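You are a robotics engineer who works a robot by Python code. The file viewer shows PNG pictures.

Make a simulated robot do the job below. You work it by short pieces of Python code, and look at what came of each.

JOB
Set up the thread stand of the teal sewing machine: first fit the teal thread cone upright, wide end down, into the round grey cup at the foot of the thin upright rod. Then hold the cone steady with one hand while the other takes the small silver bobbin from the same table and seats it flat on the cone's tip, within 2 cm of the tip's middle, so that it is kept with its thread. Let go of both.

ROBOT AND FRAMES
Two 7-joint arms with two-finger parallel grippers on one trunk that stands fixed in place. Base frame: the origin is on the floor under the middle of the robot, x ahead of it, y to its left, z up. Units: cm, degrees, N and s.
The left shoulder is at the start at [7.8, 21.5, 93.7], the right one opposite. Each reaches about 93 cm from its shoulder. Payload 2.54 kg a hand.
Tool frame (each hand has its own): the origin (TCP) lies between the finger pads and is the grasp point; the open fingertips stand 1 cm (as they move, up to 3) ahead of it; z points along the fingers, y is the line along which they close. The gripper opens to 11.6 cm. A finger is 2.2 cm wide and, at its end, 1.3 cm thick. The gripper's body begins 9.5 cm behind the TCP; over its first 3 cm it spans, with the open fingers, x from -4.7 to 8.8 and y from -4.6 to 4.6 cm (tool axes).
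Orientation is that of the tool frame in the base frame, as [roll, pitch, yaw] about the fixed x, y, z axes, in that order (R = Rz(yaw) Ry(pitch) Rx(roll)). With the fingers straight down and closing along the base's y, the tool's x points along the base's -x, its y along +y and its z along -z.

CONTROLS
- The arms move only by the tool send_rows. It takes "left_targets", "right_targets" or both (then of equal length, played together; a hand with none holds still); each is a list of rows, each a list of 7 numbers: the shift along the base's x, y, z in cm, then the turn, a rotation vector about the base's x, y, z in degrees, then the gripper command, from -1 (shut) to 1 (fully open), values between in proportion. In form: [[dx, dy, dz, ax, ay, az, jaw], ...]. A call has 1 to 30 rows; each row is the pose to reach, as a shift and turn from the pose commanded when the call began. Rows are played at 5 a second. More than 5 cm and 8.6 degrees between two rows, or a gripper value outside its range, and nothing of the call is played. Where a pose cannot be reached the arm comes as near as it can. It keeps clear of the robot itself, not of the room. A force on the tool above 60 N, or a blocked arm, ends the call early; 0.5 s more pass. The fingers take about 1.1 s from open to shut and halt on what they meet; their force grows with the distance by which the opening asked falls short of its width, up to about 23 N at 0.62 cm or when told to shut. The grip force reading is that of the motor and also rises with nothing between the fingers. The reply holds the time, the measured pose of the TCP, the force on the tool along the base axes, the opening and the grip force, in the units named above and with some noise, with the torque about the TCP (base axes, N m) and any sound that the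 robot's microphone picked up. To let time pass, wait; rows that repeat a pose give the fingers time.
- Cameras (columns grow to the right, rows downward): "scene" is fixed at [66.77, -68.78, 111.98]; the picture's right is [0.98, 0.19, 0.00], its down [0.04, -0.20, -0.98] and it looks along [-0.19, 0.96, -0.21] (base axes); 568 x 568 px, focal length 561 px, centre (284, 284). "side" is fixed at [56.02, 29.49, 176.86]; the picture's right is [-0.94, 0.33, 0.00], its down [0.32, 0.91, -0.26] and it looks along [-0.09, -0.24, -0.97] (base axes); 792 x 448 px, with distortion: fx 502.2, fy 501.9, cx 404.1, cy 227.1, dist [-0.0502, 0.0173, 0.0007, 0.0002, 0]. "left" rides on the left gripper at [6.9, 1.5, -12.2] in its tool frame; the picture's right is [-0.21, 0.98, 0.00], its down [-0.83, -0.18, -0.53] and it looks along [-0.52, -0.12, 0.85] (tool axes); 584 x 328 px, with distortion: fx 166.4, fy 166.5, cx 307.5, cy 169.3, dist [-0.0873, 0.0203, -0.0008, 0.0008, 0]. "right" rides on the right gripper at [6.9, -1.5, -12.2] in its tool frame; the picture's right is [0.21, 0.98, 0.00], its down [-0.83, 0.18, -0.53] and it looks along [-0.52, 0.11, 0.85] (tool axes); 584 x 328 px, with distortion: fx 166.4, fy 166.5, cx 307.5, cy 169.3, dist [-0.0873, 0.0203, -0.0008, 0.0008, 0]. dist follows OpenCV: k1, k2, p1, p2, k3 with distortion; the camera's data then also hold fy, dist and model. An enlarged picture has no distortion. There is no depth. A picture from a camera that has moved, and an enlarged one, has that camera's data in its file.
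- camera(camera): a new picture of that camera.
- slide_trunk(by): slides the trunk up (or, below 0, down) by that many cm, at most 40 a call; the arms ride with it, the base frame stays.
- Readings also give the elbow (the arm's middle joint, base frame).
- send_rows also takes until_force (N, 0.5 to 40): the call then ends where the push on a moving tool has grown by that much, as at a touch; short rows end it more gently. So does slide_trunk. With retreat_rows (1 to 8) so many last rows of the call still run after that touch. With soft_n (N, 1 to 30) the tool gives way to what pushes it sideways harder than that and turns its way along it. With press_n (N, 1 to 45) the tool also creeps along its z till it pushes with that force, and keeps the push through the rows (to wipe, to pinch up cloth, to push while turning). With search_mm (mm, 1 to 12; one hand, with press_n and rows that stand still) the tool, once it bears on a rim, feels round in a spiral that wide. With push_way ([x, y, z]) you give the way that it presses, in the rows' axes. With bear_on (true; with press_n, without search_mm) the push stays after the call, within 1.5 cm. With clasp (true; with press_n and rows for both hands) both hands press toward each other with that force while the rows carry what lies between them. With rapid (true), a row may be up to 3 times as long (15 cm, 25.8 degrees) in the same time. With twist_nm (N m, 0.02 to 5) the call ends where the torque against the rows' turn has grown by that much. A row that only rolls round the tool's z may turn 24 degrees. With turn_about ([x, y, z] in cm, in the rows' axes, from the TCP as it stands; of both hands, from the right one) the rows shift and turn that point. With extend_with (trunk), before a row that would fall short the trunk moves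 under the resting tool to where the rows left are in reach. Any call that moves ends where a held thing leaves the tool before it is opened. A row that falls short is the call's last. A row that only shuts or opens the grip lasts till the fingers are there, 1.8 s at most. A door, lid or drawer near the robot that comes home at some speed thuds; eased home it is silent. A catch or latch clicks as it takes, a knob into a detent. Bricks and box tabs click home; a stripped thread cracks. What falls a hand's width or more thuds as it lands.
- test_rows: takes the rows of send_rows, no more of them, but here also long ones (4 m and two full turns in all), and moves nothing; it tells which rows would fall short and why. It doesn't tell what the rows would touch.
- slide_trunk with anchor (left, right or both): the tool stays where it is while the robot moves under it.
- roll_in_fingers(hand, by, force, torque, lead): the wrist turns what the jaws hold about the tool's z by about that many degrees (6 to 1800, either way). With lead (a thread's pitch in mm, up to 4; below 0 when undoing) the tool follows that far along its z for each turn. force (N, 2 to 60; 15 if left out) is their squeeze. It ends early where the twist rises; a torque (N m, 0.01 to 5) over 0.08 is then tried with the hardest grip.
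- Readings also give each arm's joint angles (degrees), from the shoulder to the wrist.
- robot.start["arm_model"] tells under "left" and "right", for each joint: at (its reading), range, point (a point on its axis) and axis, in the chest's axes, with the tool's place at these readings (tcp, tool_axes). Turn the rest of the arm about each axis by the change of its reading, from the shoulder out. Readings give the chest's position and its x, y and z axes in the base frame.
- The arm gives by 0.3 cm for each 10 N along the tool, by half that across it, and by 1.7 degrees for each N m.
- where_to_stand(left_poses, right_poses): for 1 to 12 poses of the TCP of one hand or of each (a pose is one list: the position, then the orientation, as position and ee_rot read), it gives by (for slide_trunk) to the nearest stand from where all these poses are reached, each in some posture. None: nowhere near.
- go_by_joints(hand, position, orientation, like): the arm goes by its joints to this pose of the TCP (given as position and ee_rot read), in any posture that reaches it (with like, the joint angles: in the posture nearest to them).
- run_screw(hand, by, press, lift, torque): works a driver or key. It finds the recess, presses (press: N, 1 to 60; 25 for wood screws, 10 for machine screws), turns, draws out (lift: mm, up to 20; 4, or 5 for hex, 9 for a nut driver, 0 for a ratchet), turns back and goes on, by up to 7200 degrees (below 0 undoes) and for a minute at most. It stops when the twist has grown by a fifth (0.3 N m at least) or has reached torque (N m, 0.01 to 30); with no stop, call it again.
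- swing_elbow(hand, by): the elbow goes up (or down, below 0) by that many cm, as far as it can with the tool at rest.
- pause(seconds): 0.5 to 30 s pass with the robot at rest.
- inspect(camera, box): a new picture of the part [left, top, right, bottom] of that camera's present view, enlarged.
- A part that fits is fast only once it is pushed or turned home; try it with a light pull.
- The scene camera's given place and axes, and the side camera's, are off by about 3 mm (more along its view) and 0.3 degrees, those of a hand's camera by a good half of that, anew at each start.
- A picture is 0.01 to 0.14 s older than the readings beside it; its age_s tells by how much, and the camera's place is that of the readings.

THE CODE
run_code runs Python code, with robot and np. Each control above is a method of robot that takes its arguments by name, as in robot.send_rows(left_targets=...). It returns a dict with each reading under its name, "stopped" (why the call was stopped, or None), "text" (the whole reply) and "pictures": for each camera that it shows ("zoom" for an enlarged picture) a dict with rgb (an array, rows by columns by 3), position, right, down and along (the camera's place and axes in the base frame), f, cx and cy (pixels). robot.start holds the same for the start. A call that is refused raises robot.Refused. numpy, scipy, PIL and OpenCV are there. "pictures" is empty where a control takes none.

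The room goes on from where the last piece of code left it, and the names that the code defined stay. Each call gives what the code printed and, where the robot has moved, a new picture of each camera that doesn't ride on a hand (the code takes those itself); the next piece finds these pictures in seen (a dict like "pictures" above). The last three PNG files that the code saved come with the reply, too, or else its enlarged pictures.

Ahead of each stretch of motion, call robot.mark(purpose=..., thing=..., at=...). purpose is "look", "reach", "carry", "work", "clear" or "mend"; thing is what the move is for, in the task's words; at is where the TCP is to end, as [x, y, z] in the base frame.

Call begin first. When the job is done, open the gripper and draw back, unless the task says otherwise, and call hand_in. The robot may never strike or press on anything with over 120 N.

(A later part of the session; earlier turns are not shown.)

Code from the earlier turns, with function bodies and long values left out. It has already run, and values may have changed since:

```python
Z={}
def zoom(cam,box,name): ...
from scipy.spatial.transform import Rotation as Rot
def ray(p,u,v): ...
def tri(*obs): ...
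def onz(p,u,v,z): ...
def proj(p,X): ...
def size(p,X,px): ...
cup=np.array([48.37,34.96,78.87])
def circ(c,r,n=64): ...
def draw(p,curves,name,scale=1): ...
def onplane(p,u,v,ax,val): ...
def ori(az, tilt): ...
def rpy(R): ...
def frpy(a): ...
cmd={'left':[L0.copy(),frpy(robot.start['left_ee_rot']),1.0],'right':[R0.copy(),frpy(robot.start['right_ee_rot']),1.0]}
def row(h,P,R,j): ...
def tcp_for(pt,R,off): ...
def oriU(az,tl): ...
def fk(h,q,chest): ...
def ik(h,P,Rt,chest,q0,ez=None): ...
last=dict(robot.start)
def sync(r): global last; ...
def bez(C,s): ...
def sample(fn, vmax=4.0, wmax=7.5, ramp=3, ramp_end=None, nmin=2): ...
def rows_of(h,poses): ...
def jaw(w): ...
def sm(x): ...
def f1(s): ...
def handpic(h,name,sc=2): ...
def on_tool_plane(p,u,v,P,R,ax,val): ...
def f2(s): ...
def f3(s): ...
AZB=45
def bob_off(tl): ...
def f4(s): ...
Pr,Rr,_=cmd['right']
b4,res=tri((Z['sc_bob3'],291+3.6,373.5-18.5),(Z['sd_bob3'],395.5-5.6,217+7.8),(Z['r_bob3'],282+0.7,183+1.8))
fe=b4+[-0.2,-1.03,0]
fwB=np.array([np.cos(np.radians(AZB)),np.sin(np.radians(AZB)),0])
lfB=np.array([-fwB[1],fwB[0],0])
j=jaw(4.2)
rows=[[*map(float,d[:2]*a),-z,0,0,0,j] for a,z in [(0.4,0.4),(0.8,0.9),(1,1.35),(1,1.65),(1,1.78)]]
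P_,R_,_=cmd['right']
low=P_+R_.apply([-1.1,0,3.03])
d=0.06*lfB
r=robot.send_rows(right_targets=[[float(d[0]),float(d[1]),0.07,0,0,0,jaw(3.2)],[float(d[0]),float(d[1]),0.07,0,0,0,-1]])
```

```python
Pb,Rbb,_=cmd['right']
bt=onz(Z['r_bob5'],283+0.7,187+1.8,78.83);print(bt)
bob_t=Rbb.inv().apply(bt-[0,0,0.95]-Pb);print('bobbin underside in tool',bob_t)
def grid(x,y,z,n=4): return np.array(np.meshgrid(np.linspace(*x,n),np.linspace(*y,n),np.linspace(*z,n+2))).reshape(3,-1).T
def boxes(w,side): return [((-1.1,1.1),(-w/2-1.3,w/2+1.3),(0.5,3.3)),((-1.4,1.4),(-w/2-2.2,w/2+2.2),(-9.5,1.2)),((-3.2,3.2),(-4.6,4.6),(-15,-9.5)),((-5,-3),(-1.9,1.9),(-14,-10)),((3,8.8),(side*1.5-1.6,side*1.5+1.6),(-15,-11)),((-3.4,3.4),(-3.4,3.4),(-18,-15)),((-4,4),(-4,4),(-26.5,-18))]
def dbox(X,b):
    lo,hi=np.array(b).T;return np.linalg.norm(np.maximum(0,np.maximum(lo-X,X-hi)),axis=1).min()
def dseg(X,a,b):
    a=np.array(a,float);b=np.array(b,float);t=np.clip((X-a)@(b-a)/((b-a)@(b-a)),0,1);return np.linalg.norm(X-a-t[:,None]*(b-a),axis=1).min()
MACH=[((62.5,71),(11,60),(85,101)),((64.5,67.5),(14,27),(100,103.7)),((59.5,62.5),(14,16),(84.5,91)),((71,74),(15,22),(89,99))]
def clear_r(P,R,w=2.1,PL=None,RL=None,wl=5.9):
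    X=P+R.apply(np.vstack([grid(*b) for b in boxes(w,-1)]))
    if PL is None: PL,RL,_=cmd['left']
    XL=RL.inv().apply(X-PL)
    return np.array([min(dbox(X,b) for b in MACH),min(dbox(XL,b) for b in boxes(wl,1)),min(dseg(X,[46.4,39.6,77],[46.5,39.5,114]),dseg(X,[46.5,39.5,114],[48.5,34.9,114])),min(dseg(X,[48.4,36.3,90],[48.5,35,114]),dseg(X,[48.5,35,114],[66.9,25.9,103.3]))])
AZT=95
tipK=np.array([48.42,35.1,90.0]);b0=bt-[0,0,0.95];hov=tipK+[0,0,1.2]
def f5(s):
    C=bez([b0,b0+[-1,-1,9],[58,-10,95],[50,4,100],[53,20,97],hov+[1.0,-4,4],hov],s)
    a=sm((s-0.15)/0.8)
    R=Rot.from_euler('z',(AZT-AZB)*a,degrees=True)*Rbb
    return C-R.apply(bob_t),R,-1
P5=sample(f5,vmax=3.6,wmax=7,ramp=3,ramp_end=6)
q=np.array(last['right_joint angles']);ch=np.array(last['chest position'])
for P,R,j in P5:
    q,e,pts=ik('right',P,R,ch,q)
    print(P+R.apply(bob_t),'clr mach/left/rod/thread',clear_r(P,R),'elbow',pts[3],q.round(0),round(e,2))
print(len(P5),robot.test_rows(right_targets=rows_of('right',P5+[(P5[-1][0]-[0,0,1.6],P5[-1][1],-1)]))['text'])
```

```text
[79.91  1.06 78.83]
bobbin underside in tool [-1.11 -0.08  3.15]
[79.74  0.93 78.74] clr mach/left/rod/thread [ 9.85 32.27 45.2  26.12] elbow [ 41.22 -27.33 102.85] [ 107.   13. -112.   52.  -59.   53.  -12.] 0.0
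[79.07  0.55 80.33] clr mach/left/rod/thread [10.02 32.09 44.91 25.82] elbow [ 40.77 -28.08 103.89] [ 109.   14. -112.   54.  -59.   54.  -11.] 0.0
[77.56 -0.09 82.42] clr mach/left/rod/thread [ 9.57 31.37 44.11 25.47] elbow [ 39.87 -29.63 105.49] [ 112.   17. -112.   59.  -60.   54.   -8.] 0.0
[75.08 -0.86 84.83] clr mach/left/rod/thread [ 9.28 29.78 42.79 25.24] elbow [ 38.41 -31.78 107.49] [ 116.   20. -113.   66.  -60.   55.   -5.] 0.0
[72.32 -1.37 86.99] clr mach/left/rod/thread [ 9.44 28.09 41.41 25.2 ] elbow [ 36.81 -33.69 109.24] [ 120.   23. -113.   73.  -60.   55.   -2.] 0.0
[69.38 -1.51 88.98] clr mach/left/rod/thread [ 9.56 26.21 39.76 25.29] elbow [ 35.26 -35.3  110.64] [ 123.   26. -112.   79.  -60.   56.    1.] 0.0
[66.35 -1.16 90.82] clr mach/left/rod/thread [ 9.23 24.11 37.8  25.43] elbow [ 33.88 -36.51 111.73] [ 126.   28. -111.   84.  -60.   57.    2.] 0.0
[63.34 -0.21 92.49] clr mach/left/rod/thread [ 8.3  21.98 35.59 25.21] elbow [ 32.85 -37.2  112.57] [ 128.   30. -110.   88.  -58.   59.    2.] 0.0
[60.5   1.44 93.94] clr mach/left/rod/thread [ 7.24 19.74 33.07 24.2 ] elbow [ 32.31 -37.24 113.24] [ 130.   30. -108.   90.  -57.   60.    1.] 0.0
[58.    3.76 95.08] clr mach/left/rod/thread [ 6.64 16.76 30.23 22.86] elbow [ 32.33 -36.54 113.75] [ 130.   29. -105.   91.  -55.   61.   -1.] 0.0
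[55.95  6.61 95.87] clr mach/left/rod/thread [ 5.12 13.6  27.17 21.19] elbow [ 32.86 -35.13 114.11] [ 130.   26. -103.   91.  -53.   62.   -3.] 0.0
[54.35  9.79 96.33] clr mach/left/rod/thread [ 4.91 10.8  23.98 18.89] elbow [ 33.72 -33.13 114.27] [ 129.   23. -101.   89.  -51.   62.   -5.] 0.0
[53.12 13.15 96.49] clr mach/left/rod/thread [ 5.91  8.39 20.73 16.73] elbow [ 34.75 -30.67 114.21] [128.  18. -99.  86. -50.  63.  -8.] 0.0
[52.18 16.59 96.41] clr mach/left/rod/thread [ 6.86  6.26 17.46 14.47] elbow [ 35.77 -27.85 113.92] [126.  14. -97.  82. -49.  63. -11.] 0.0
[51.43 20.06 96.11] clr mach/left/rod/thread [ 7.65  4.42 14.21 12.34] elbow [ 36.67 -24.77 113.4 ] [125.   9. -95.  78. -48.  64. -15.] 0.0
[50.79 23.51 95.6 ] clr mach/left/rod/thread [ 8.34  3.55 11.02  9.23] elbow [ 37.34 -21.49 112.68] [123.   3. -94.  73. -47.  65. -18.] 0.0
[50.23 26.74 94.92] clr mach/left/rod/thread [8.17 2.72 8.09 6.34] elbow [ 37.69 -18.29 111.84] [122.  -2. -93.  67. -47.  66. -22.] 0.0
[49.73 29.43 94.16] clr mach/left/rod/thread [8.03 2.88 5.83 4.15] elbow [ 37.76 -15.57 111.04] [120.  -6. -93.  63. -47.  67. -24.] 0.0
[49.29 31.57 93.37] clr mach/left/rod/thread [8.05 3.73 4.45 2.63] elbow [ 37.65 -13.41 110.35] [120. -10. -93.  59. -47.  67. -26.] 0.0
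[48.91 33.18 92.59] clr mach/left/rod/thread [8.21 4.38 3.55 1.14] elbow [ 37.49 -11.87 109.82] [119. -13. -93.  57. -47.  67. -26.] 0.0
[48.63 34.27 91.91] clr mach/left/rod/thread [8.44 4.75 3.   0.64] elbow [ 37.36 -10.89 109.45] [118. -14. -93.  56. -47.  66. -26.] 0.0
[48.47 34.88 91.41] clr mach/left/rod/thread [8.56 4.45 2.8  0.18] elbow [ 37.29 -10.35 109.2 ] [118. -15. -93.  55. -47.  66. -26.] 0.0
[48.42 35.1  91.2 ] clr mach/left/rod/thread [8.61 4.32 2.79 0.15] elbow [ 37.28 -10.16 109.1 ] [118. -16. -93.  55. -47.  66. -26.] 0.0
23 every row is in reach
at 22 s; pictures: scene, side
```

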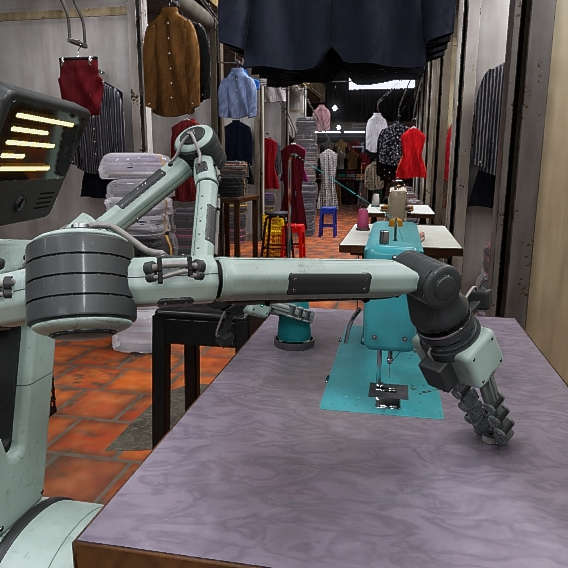

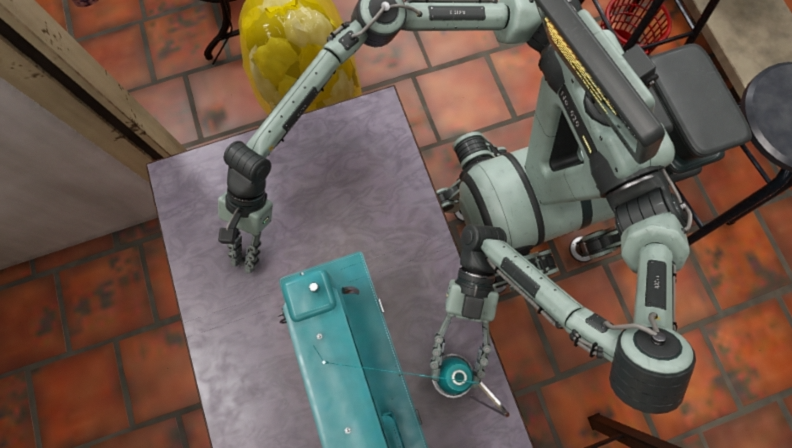

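```python
def f5(s):
    C=bez([b0,b0+[-1,-1,9],[58,-10,95],[50,4,100],[54,20,99],hov+[1.2,-3.5,4.8],hov],s)
    a=sm((s-0.15)/0.8)
    R=Rot.from_euler('z',(AZT-AZB)*a,degrees=True)*Rbb
    return C-R.apply(bob_t),R,-1
P5=sample(f5,vmax=3.6,wmax=7,ramp=3,ramp_end=6)
cl=np.min([clear_r(P,R) for P,R,j in P5],axis=0)
t=robot.test_rows(right_targets=rows_of('right',P5))['text'];print(len(P5),cl,t)
if t.startswith('every') and cl[:3].min()>2:
    robot.mark(purpose='carry',thing='small silver bobbin',at=[*map(float,P5[-1][0]-[0,0,1.2])])
    r=robot.send_rows(right_targets=rows_of('right',P5));sync(r);print(r['text']);print(P5[-1][0],rpy(P5[-1][1]))
    zoom('right',[262,105,352,195],'r_tip1')
    zoom('scene',[262,245,326,309],'sc_tip1')
    zoom('side',[425,343,495,413],'sd_tip1')
```

```text
23 [4.62 3.44 2.76 0.15] every row is in reach
clock: 26.9
left_position: [47.74, 33.67, 85.05]
left_ee_rot: [-179.6, 67.9, -119.8]
left_contact_force: [-0.2, -0.1, 1.1]
left_ft_torque: [-0.02, 0.02, -0.01]
left_grip_width: 5.89
left_gripper_force: 22.5
left_joint angles: [138.9, 34.3, -143.4, 135.9, -114.3, 105.8, -33.7]
left_elbow: [28.4, 40.25, 115.21]
right_position: [48.67, 34.3, 94.54]
right_ee_rot: [-180.0, -34.1, 94.9]
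right_contact_force: [-0.3, 0.4, -0.5]
right_ft_torque: [0.0, -0.02, -0.02]
right_grip_width: 2.02
right_gripper_force: 22.8
right_joint angles: [118.0, -15.7, -93.7, 54.5, -47.0, 65.6, -26.2]
right_elbow: [37.19, -10.26, 109.15]
right joints allow a turn about the tool's z of: [200.0, -150.0]
trunk travel left (down, up): [-17.4, 11.5]
chest position: [4.81, 0.07, 93.72]
chest axes: [[1.0, 0.0, 0.0], [0.0, 1.0, 0.0], [0.0, 0.0, 1.0]]
[48.57 34.26 94.43] [180. -34.  95.]
r_tip1 (327, 584, 3) {'position': array([ 47.48,  33.02, 108.43]), 'right': array([0.96, 0.26, 0.12]), 'down': array([ 0.26, -0.96, -0.02]), 'along': array([ 0.11,  0.05, -0.99]), 'f': 596.2, 'cx': 294.0, 'cy': 234.4, 'age_s': 0.042}
sc_tip1 (568, 568, 3) {'position': array([ 66.77, -68.78, 111.98]), 'right': array([0.98, 0.19, 0.  ]), 'down': array([ 0.04, -0.2 , -0.98]), 'along': array([-0.19,  0.96, -0.21]), 'f': 4982.1, 'cx': 195.2, 'cy': 346.1, 'age_s': 0.075}
sd_tip1 (447, 792, 3) {'position': array([ 56.02,  29.49, 176.86]), 'right': array([-0.94,  0.33,  0.  ]), 'down': array([ 0.32,  0.91, -0.26]), 'along': array([-0.09, -0.24, -0.97]), 'f': 3153.2, 'cx': 42.6, 'cy': -729.7, 'age_s': 0.082}
at 27 s; pictures: scene, side, r_tip1.png, sc_tip1.png, sd_tip1.png
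```

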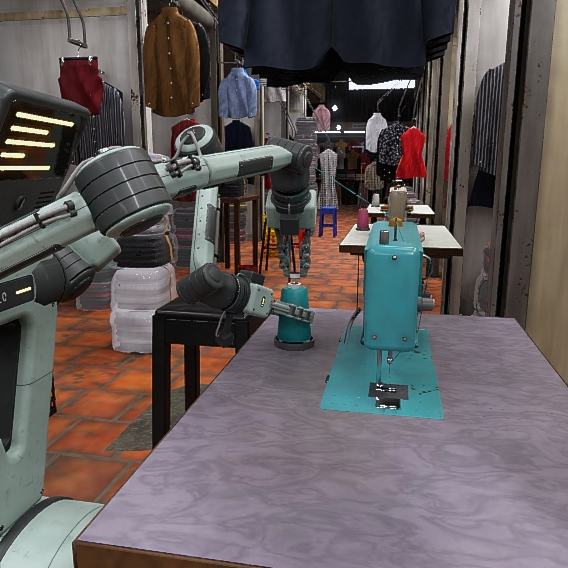

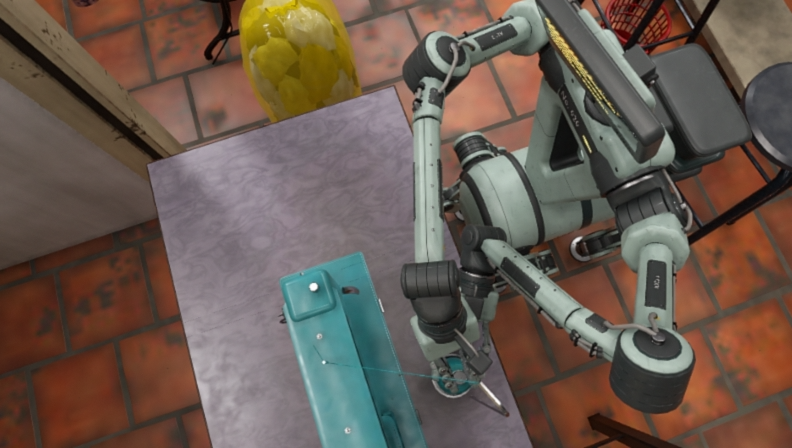

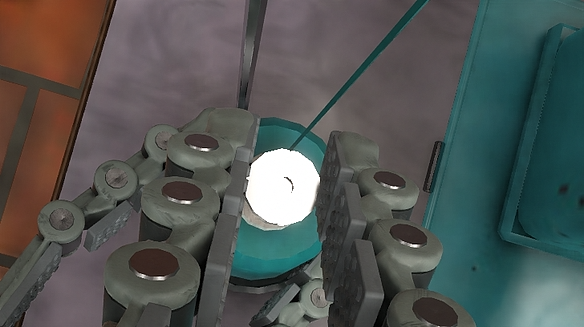

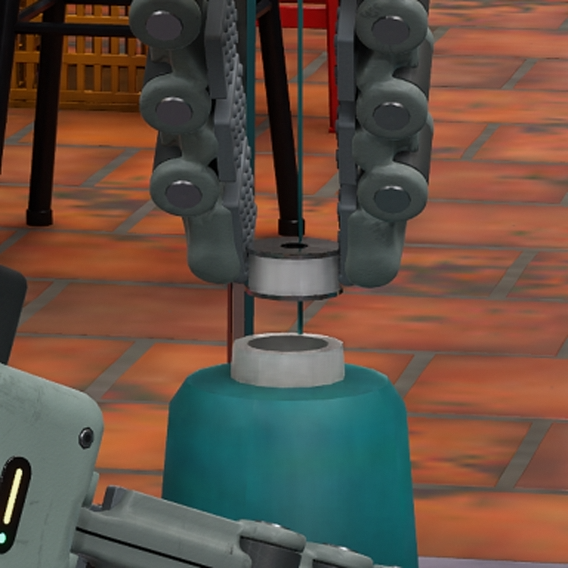

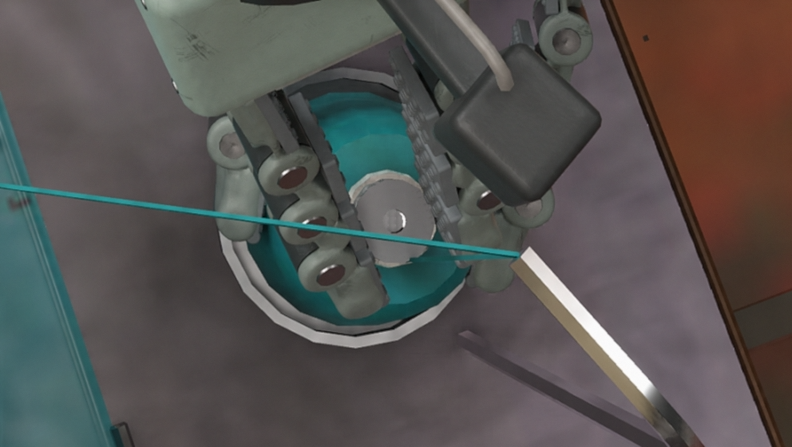

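```python
bT,res=tri((Z['sc_tip1'],293.5,245.5),(Z['sd_tip1'],394.5,221.5));print('bobbin top',bT,res)
tT,res=tri((Z['sc_tip1'],287.5,343.5),(Z['sd_cup6'],419.5,219));print('tip',tT,res)
print('offset',tT-bT, proj(Z['sd_tip1'],onz(Z['sd_cup6'],419.5,219,tT[2])))
Pr,Rr,_=cmd['right'];bb=Pr+Rr.apply(bob_t);print(bb)
tk=bb+[0,0,0.95]+(tT-bT)
draw(Z['r_tip1'],[circ(tk,1.2),circ(tk-[0,0,0.85],2.2)],'a.png',2)
```

```text
bobbin top [48.45 34.96 91.91] [0.16, 0.16]
tip [48.32 35.   89.74] [0.16, 0.16]
offset [-0.14  0.04 -2.17] [391.49 218.22]
[48.52 35.14 91.31]
at 27 s; pictures: a.png
```

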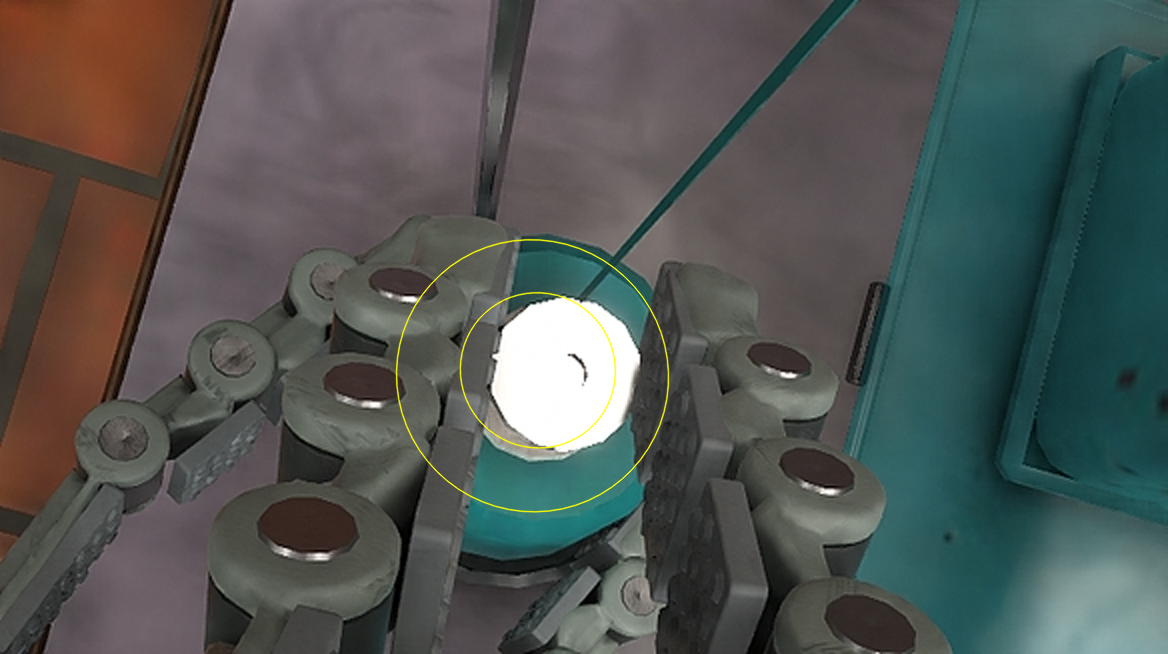

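```python
rows=[[-0.07,0.02,-0.2,0,0,0,-1]]+[[-0.14,0.04,-d,0,0,0,-1] for d in (0.5,0.8,1.0,1.12,1.22,1.3,1.38,1.46)]
robot.mark(purpose='carry',thing='small silver bobbin',at=[*map(float,Pr+[-0.14,0.04,-1.22])])
r=robot.send_rows(right_targets=rows,until_force=2.5);sync(r);print(r['text'])
zoom('right',[262,105,352,195],'r_tip2')
zoom('scene',[262,245,326,309],'sc_tip2')
zoom('side',[425,343,495,413],'sd_tip2')
```

```text
clock: 29.0
left_position: [47.74, 33.67, 85.05]
left_ee_rot: [-179.6, 68.0, -119.8]
left_contact_force: [-0.8, -0.5, -0.3]
left_ft_torque: [0.0, 0.04, 0.0]
left_grip_width: 5.89
left_gripper_force: 23.7
left_joint angles: [138.9, 34.3, -143.4, 135.9, -114.3, 105.8, -33.7]
left_elbow: [28.4, 40.25, 115.21]
right_position: [48.41, 34.29, 93.18]
right_ee_rot: [-179.9, -34.1, 94.8]
right_contact_force: [-0.7, -0.8, 0.6]
right_ft_torque: [0.02, 0.01, -0.05]
right_grip_width: 2.02
right_gripper_force: 23.1
right_joint angles: [117.0, -15.3, -94.5, 56.4, -47.8, 63.8, -25.6]
right_elbow: [37.58, -10.25, 108.9]
right joints allow a turn about the tool's z of: [200.0, -150.0]
trunk travel left (down, up): [-17.4, 11.5]
chest position: [4.81, 0.07, 93.72]
chest axes: [[1.0, 0.0, 0.0], [0.0, 1.0, 0.0], [0.0, 0.0, 1.0]]
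r_tip2 (327, 584, 3) {'position': array([ 47.18,  33.08, 107.02]), 'right': array([0.96, 0.26, 0.12]), 'down': array([ 0.26, -0.96, -0.02]), 'along': array([ 0.11,  0.05, -0.99]), 'f': 596.2, 'cx': 294.0, 'cy': 234.4, 'age_s': 0.04}
sc_tip2 (568, 568, 3) {'position': array([ 66.77, -68.78, 111.98]), 'right': array([0.98, 0.19, 0.  ]), 'down': array([ 0.04, -0.2 , -0.98]), 'along': array([-0.19,  0.96, -0.21]), 'f': 4982.1, 'cx': 195.2, 'cy': 346.1, 'age_s': 0.107}
sd_tip2 (447, 792, 3) {'position': array([ 56.02,  29.49, 176.86]), 'right': array([-0.94,  0.33,  0.  ]), 'down': array([ 0.32,  0.91, -0.26]), 'along': array([-0.09, -0.24, -0.97]), 'f': 3153.2, 'cx': 42.6, 'cy': -729.7, 'age_s': 0.113}
at 29 s; pictures: scene, side, r_tip2.png, sc_tip2.png, sd_tip2.png
```

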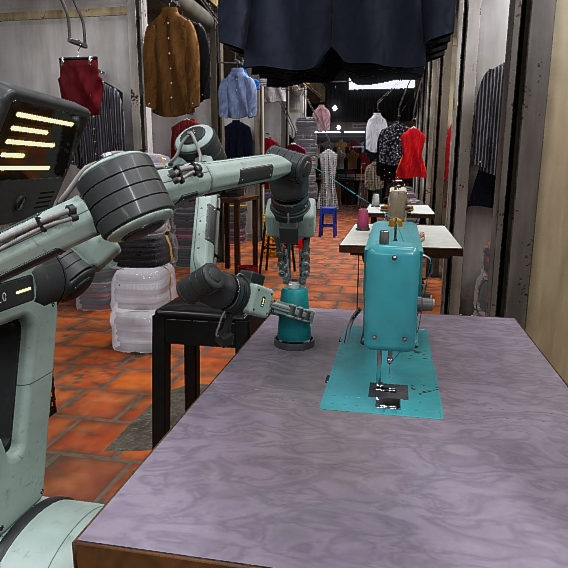

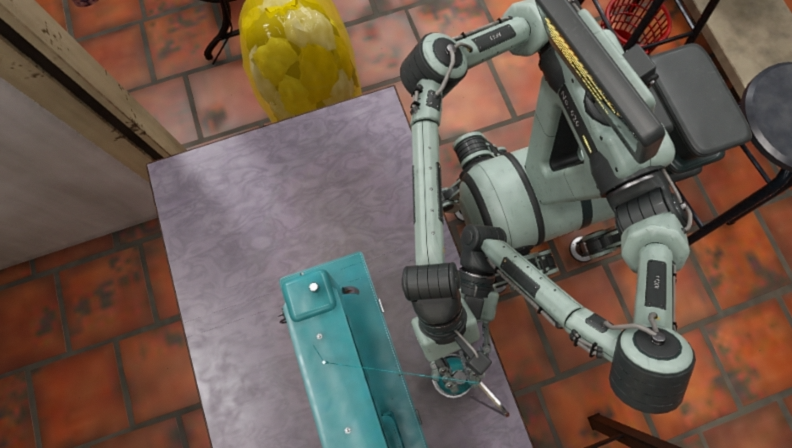

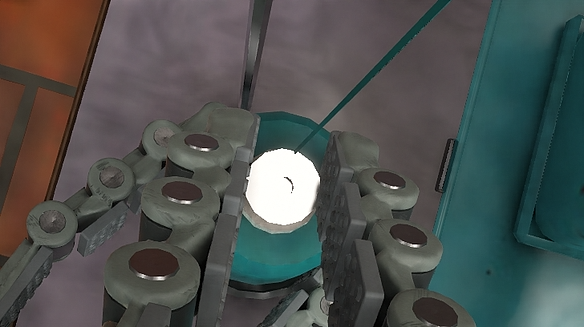

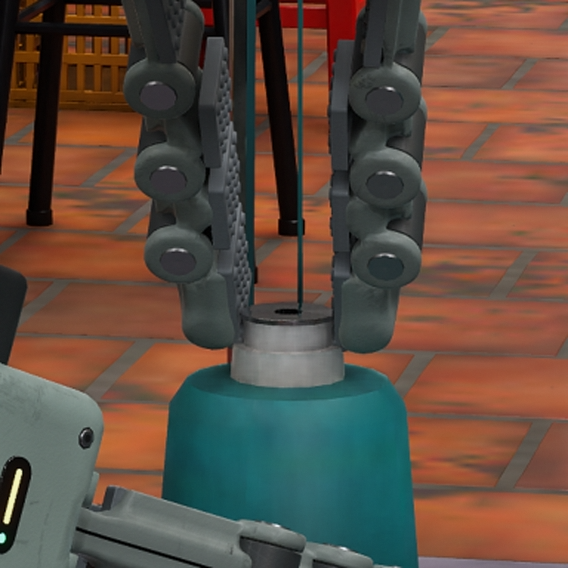

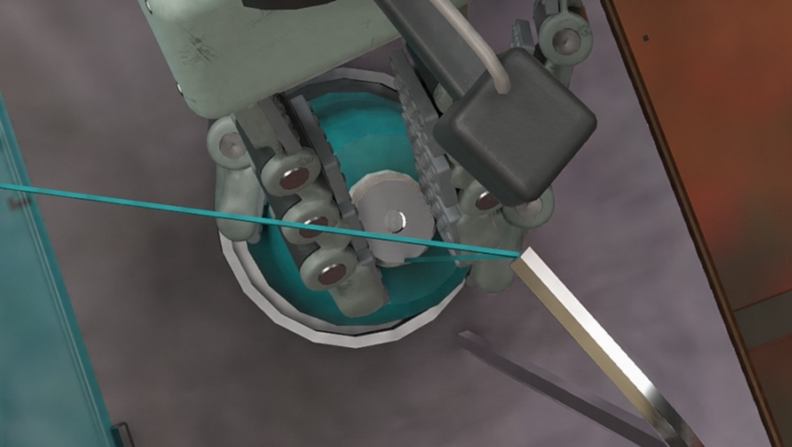

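```python
rows=[[0,0,-d,0,0,0,-1] for d in np.arange(0.08,0.81,0.08).tolist()]
r=robot.send_rows(right_targets=rows,until_force=2.5);sync(r);print(r['text'])
zoom('right',[262,105,352,195],'r_tip3')
zoom('scene',[262,245,326,309],'sc_tip3')
```

```text
clock: 30.3
left_position: [47.73, 33.67, 85.05]
left_ee_rot: [-179.6, 68.1, -119.8]
left_contact_force: [0.7, 0.8, -0.9]
left_ft_torque: [-0.01, 0.04, -0.03]
left_grip_width: 5.89
left_gripper_force: 22.1
left_joint angles: [138.9, 34.3, -143.4, 135.9, -114.3, 105.8, -33.7]
left_elbow: [28.4, 40.25, 115.21]
right_position: [48.36, 34.39, 92.94]
right_ee_rot: [-180.0, -34.1, 94.8]
right_contact_force: [-0.8, 0.4, 0.6]
right_ft_torque: [0.01, 0.04, 0.02]
right_grip_width: 2.02
right_gripper_force: 22.9
right_joint angles: [117.0, -15.2, -94.5, 56.8, -47.9, 63.6, -25.5]
right_elbow: [37.78, -10.49, 108.54]
right joints allow a turn about the tool's z of: [200.0, -150.0]
trunk travel left (down, up): [-17.4, 11.5]
chest position: [4.81, 0.07, 93.71]
chest axes: [[1.0, 0.0, 0.0], [0.0, 1.0, 0.0], [0.0, 0.0, 1.0]]
stopped in row 4 (right hand): the force on the tool changed by as much as was asked; the commanded pose now lies on the row's line, as far along as the tool got
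r_tip3 (327, 584, 3) {'position': array([ 47.11,  32.98, 106.94]), 'right': array([0.96, 0.26, 0.12]), 'down': array([ 0.26, -0.96, -0.02]), 'along': array([ 0.11,  0.05, -0.99]), 'f': 596.2, 'cx': 294.0, 'cy': 234.4, 'age_s': 0.026}
sc_tip3 (568, 568, 3) {'position': array([ 66.77, -68.78, 111.98]), 'right': array([0.98, 0.19, 0.  ]), 'down': array([ 0.04, -0.2 , -0.98]), 'along': array([-0.19,  0.96, -0.21]), 'f': 4982.1, 'cx': 195.2, 'cy': 346.1, 'age_s': 0.092}
at 30 s; pictures: scene, side, r_tip3.png, sc_tip3.png
```

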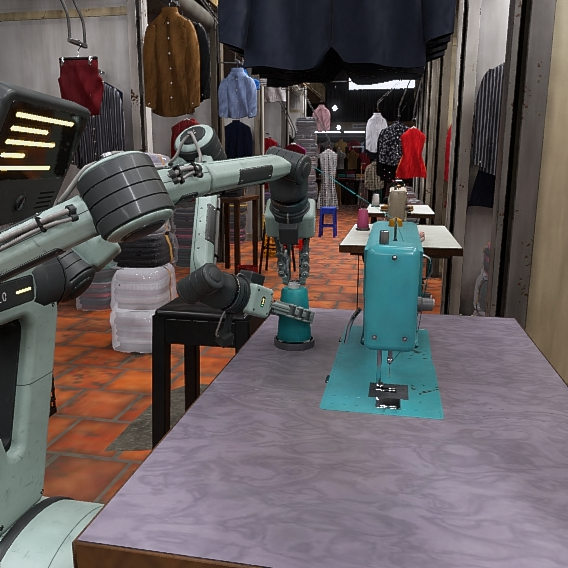

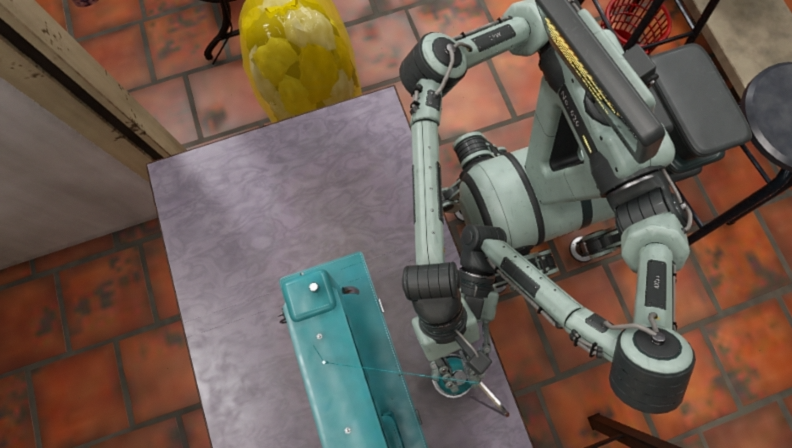

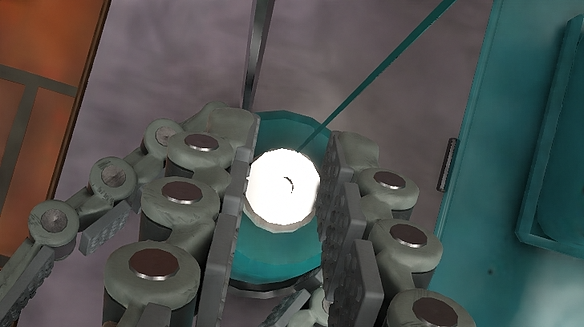

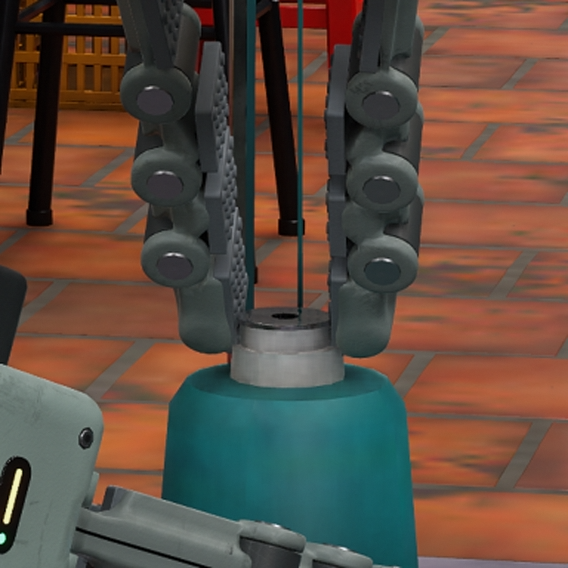

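```python
Pr,Rr,_=cmd['right']
REND=np.array([48.0,2.0,103.0])
robot.mark(purpose='clear',thing='small silver bobbin',at=[*map(float,REND)])
r=robot.send_rows(right_targets=[[0,0,0,0,0,0,jaw(4.6)]]);sync(r);print(r['stopped'],r['clock'],r['right_position'],r['right_grip_width'],r['right_contact_force'])
zoom('right',[262,105,352,195],'r_tip4')
zoom('scene',[262,245,326,309],'sc_tip4')
Pr,Rr,_=cmd['right']
def f6(s):
    return bez([Pr,Pr+[0.3,-2.0,6.5],[55,22,104],REND],s),Rot.from_euler('z',-30*sm((s-0.4)/0.6),degrees=True)*Rr,jaw(4.6)
P6=sample(f6,vmax=3.6,wmax=7,ramp=4,ramp_end=3)
for P,R,j in P6: print(P,clear_r(P,R,4.6))
print(robot.test_rows(right_targets=rows_of('right',P6))['text'])
```

```text
None 31.1 [48.35, 34.39, 92.93] 4.61 [0.6, 0.9, 1.2]
r_tip4 (327, 584, 3) {'position': array([ 47.1 ,  32.99, 106.93]), 'right': array([0.96, 0.26, 0.12]), 'down': array([ 0.26, -0.96, -0.02]), 'along': array([ 0.11,  0.05, -0.99]), 'f': 596.2, 'cx': 294.0, 'cy': 234.4, 'age_s': 0.025}
sc_tip4 (568, 568, 3) {'position': array([ 66.77, -68.78, 111.98]), 'right': array([0.98, 0.19, 0.  ]), 'down': array([ 0.04, -0.2 , -0.98]), 'along': array([-0.19,  0.96, -0.21]), 'f': 4982.1, 'cx': 195.2, 'cy': 346.1, 'age_s': 0.092}
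[48.4  34.17 93.55] [8.75 3.17 2.8  0.08]
[48.58 33.6  94.72] [8.63 3.98 3.08 0.55]
[49.   32.45 96.27] [8.35 4.11 3.2  1.3 ]
[49.65 30.55 97.98] [8.03 3.83 3.85 2.52]
[50.39 27.79 99.62] [7.39 3.66 6.12 4.9 ]
[ 50.94  24.78 100.83] [7.   4.21 9.11 7.38]
[ 51.23  21.62 101.72] [ 6.71  5.2  12.13  9.22]
[ 51.26  18.39 102.35] [ 6.62  5.67 15.12 11.37]
[ 51.04  15.13 102.77] [ 6.83  5.94 18.14 14.27]
[ 50.59  11.87 103.02] [ 7.28  6.5  21.18 17.2 ]
[ 49.94   8.64 103.13] [ 8.27  6.84 24.26 20.36]
[ 49.2    5.77 103.13] [ 9.83  7.52 27.06 23.29]
[ 48.58   3.72 103.07] [11.4   8.29 29.09 25.4 ]
[ 48.16   2.47 103.02] [12.46  8.67 30.35 26.7 ]
[ 48.   2. 103.] [12.88  8.84 30.83 27.19]
every row is in reach
at 31 s; pictures: scene, side, r_tip4.png, sc_tip4.png
```

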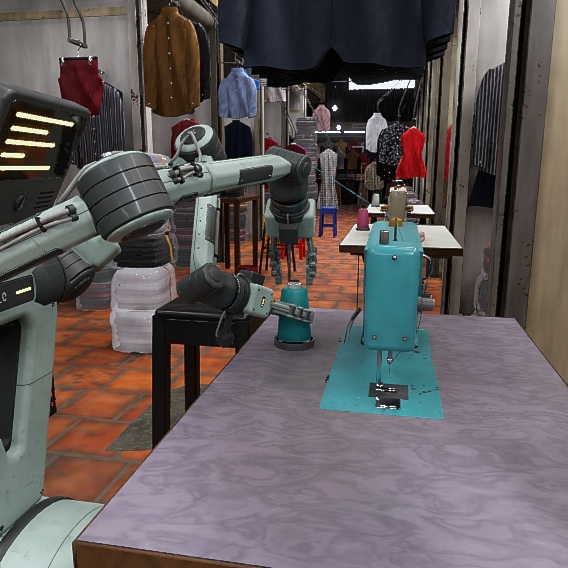

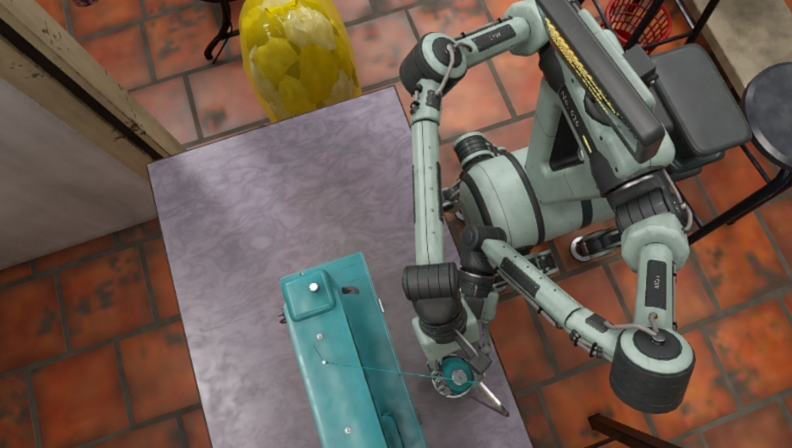

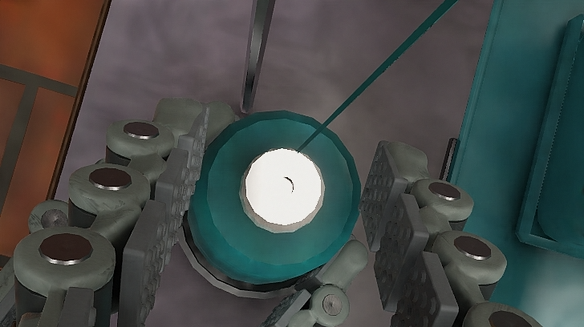

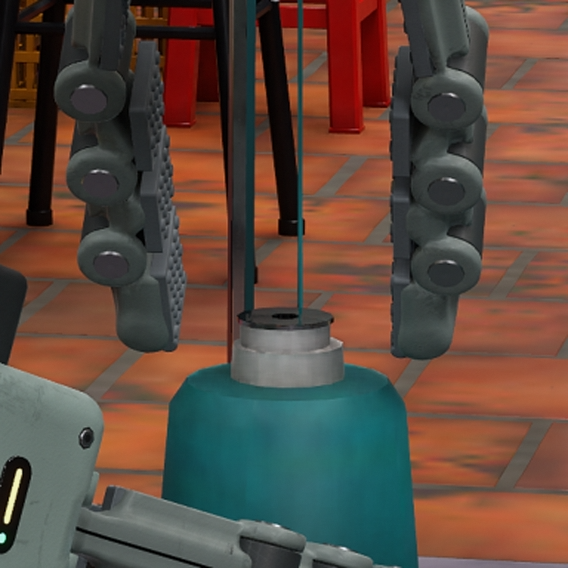

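```python
def f6(s):
    return bez([Pr,Pr+[0.3,-2.0,6.5],[55,22,104],REND],s),Rot.from_euler('z',-30*sm((s-0.4)/0.6),degrees=True)*Rr,jaw(4.6+7*sm((s-0.7)/0.3))
P6=sample(f6,vmax=3.6,wmax=7,ramp=4,ramp_end=3)
rr=rows_of('right',P6)
for x in rr: x[6]=min(1.0,x[6])
print(np.min([clear_r(P,R,(j+1)*5.8) for P,R,j in P6],axis=0))
r=robot.send_rows(right_targets=rr);sync(r);print(r['stopped'],r['clock'],r['right_position'],r['right_grip_width'],r['right_contact_force'])
Pl,Rl,_=cmd['left'];zl=Rl.apply([0,0,1]);LEND=Pl-14*zl+[1.0,-0.6,0]
if r['stopped'] is None:
    robot.mark(purpose='clear',thing='teal thread cone',at=[*map(float,LEND)])
    r=robot.send_rows(left_targets=[[0,0,0,0,0,0,jaw(9.4)]]);sync(r);print(r['text'])
    Pl,Rl,_=cmd['left']
    def f7(s): return bez([Pl,Pl-8*zl,LEND],s),Rl,min(1.0,jaw(9.4+2.2*sm((s-0.1)/0.6)))
    P7=sample(f7,vmax=2.8,ramp=3,ramp_end=3)
    print(len(P7),robot.test_rows(left_targets=rows_of('left',P7))['text'],clear_r(cmd['right'][0],cmd['right'][1],11.6,LEND,Rl,11.6))
zoom('scene',[245,260,345,360],'sc_f1')
zoom('side',[415,338,495,418],'sd_f1')
```

```text
[6.16 3.17 2.8  0.08]
None 34.6 [48.15, 1.92, 103.01] 11.54 [0.2, -0.1, -0.6]
clock: 35.5
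left_position: [47.74, 33.67, 85.05]
left_ee_rot: [-179.7, 68.1, -119.9]
left_contact_force: [-0.6, 0.7, 0.5]
left_mean force: [-0.03, -0.25, -0.17]
left_ft_torque: [-0.04, -0.04, 0.0]
left_grip_width: 9.35
left_gripper_force: 0.0
left_joint angles: [138.9, 34.3, -143.4, 135.9, -114.3, 105.8, -33.7]
left_elbow: [28.4, 40.25, 115.21]
right_position: [48.14, 1.94, 103.05]
right_ee_rot: [-179.9, -34.0, 64.7]
right_contact_force: [0.1, -0.1, -0.2]
right_mean force: [-0.13, 0.23, 0.35]
right_ft_torque: [-0.01, -0.01, -0.02]
right_grip_width: 11.54
right_gripper_force: 0.1
right_joint angles: [137.0, 35.3, -99.4, 102.1, -50.3, 66.1, 2.7]
right_elbow: [28.35, -39.91, 115.19]
left joints allow a turn about the tool's z of: [140.0, -210.0]
trunk travel left (down, up): [-17.4, 11.5]
chest position: [4.81, 0.07, 93.71]
chest axes: [[1.0, 0.0, 0.0], [0.0, 1.0, 0.0], [0.0, 0.0, 1.0]]
9 every row is in reach [11.74  3.26 30.8  27.02]
sc_f1 (568, 568, 3) {'position': array([ 66.77, -68.78, 111.98]), 'right': array([0.98, 0.19, 0.  ]), 'down': array([ 0.04, -0.2 , -0.98]), 'along': array([-0.19,  0.96, -0.21]), 'f': 3188.6, 'cx': 221.5, 'cy': 136.3, 'age_s': 0.068}
sd_f1 (447, 792, 3) {'position': array([ 56.02,  29.49, 176.86]), 'right': array([-0.94,  0.33,  0.  ]), 'down': array([ 0.32,  0.91, -0.26]), 'along': array([-0.09, -0.24, -0.97]), 'f': 2761.5, 'cx': 114.0, 'cy': -611.5, 'age_s': 0.075}
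at 36 s; pictures: scene, side, sc_f1.png, sd_f1.png
```

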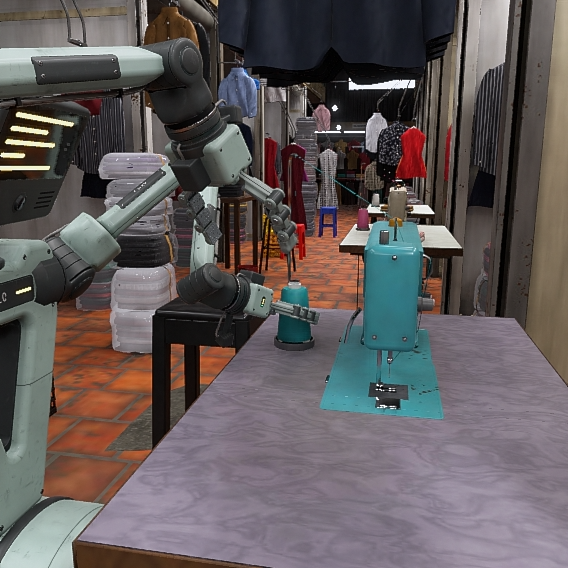

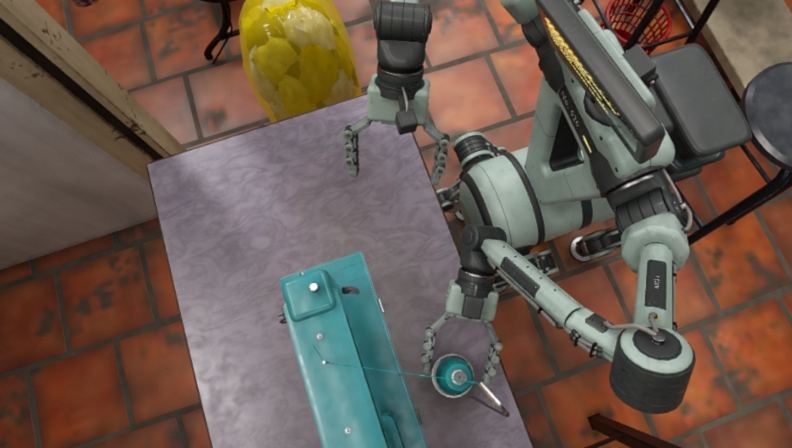

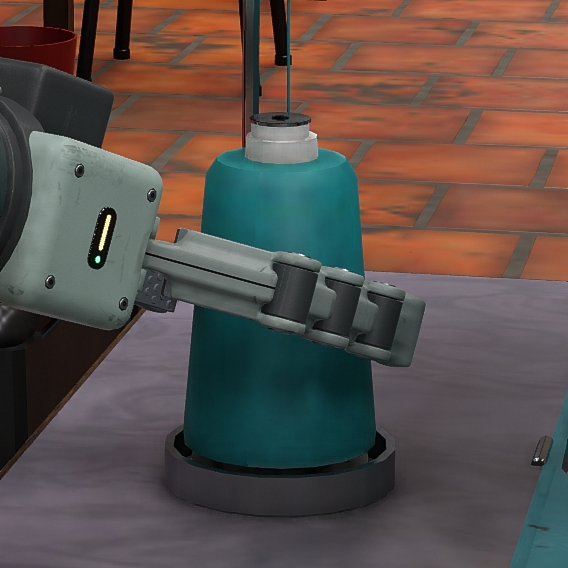

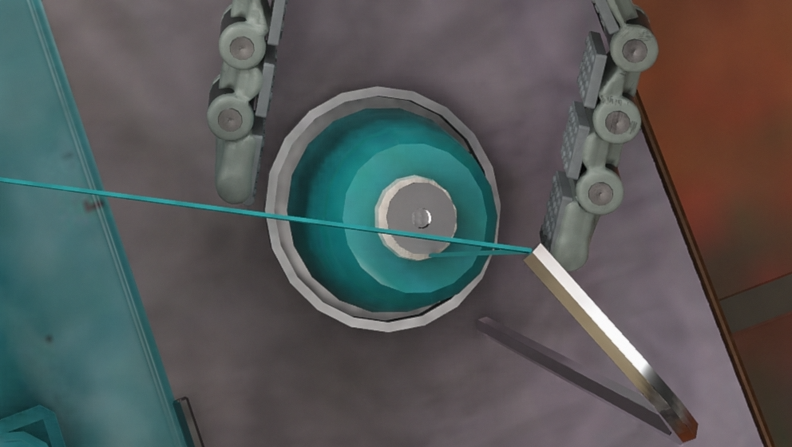

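```python
hz=zl*[1,1,0];hz/=np.linalg.norm(hz)
LEND=Pl-15*hz+[0.8,-0.5,2.0]
def f7(s): return bez([Pl,Pl-8*hz+[0,0,1.2],LEND],s),Rl,min(1.0,jaw(9.4+2.2*sm((s-0.1)/0.6)))
P7=sample(f7,vmax=2.8,ramp=3,ramp_end=3)
t=robot.test_rows(left_targets=rows_of('left',P7))['text']
cl=min(clear_r(cmd['right'][0],cmd['right'][1],11.6,P,R,11.6)[1] for P,R,j in P7);print(t,cl)
if t.startswith('every') and cl>2.5:
    robot.mark(purpose='clear',thing='teal thread cone',at=[*map(float,LEND)])
    r=robot.send_rows(left_targets=rows_of('left',P7));sync(r);print(r['text'])
zoom('scene',[245,260,345,360],'sc_f2')
zoom('side',[415,338,495,418],'sd_f2')
print('bobbin top',tri((Z['sc_f1'],280.5,118),(Z['sd_f1'],421.5,217.5)),'tip',tT,'cup',cup)
print('change',np.abs(Z['sd_f2']['rgb'][100:330,280:490].astype(int)-Z['sd_f1']['rgb'][100:330,280:490]).mean())
```

```text
every row is in reach 4.703937295342593
clock: 37.7
left_position: [40.79, 20.19, 86.97]
left_ee_rot: [-179.3, 68.2, -119.8]
left_contact_force: [-0.7, 0.6, -0.6]
left_ft_torque: [-0.01, -0.03, -0.02]
left_grip_width: 11.6
left_gripper_force: 0.1
left_joint angles: [145.7, 5.1, -128.9, 135.5, -80.9, 101.2, -17.5]
left_elbow: [28.32, 22.65, 122.05]
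right_position: [48.14, 1.94, 103.06]
right_ee_rot: [-179.9, -34.0, 64.7]
right_contact_force: [0.2, 0.0, 0.2]
right_ft_torque: [0.03, 0.03, -0.02]
right_grip_width: 11.54
right_gripper_force: 0.0
right_joint angles: [137.0, 35.3, -99.4, 102.1, -50.3, 66.1, 2.7]
right_elbow: [28.35, -39.91, 115.19]
left joints allow a turn about the tool's z of: [150.0, -180.0]
trunk travel left (down, up): [-17.4, 11.5]
chest position: [4.81, 0.07, 93.72]
chest axes: [[1.0, 0.0, 0.0], [0.0, 1.0, 0.0001], [0.0, -0.0001, 1.0]]
sc_f2 (568, 568, 3) {'position': array([ 66.77, -68.78, 111.98]), 'right': array([0.98, 0.19, 0.  ]), 'down': array([ 0.04, -0.2 , -0.98]), 'along': array([-0.19,  0.96, -0.21]), 'f': 3188.6, 'cx': 221.5, 'cy': 136.3, 'age_s': 0.066}
sd_f2 (447, 792, 3) {'position': array([ 56.02,  29.49, 176.86]), 'right': array([-0.94,  0.33,  0.  ]), 'down': array([ 0.32,  0.91, -0.26]), 'along': array([-0.09, -0.24, -0.97]), 'f': 2761.5, 'cx': 114.0, 'cy': -611.5, 'age_s': 0.073}
bobbin top (array([48.31, 34.95, 90.33]), [0.18, 0.18]) tip [48.32 35.   89.74] cup [48.37 34.96 78.87]
change 4.899406487232574
at 38 s; pictures: scene, side, sc_f2.png, sd_f2.png
```

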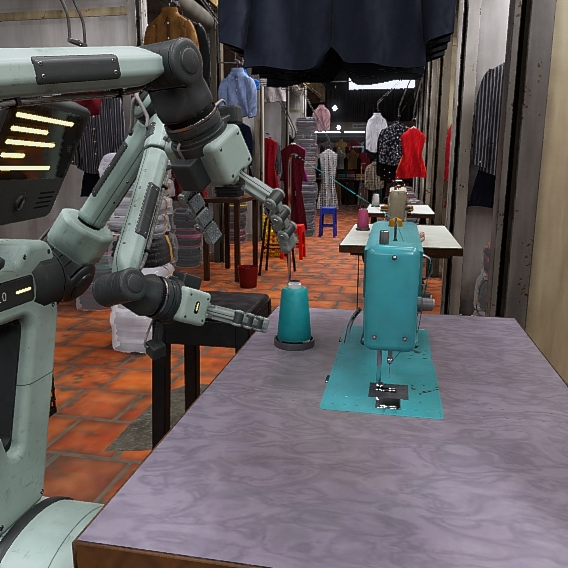

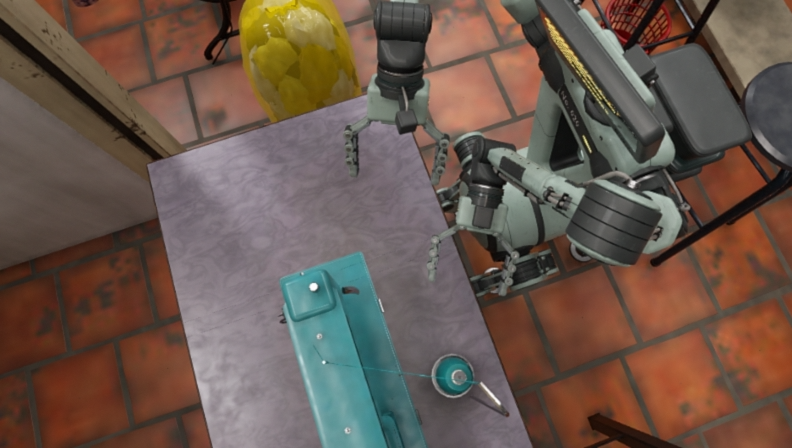

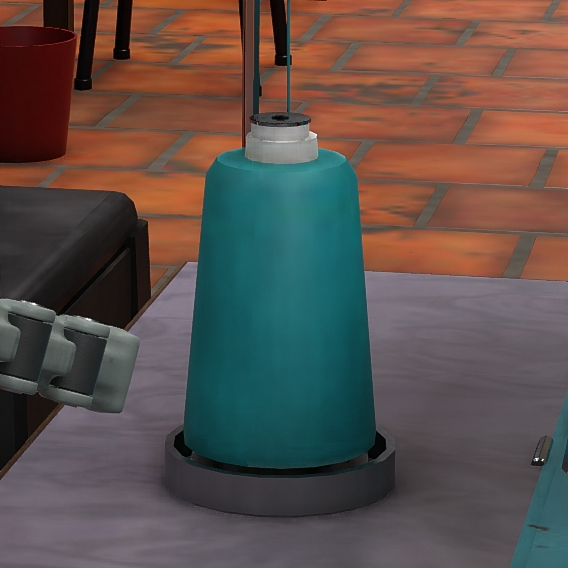

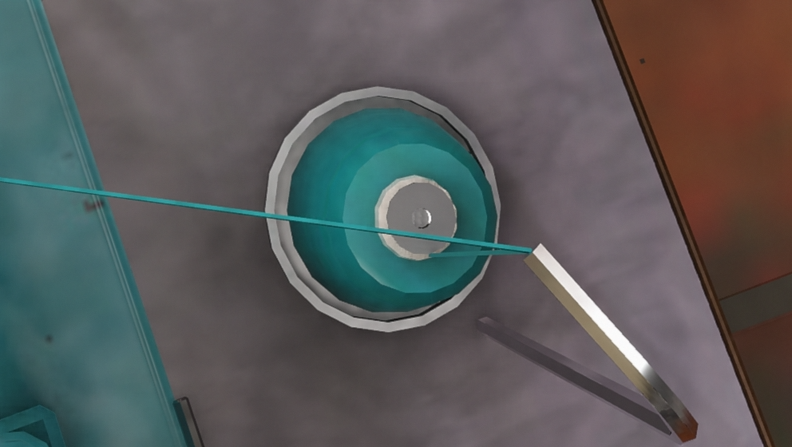

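Request:
hand_in()

```text
Handed in.
```

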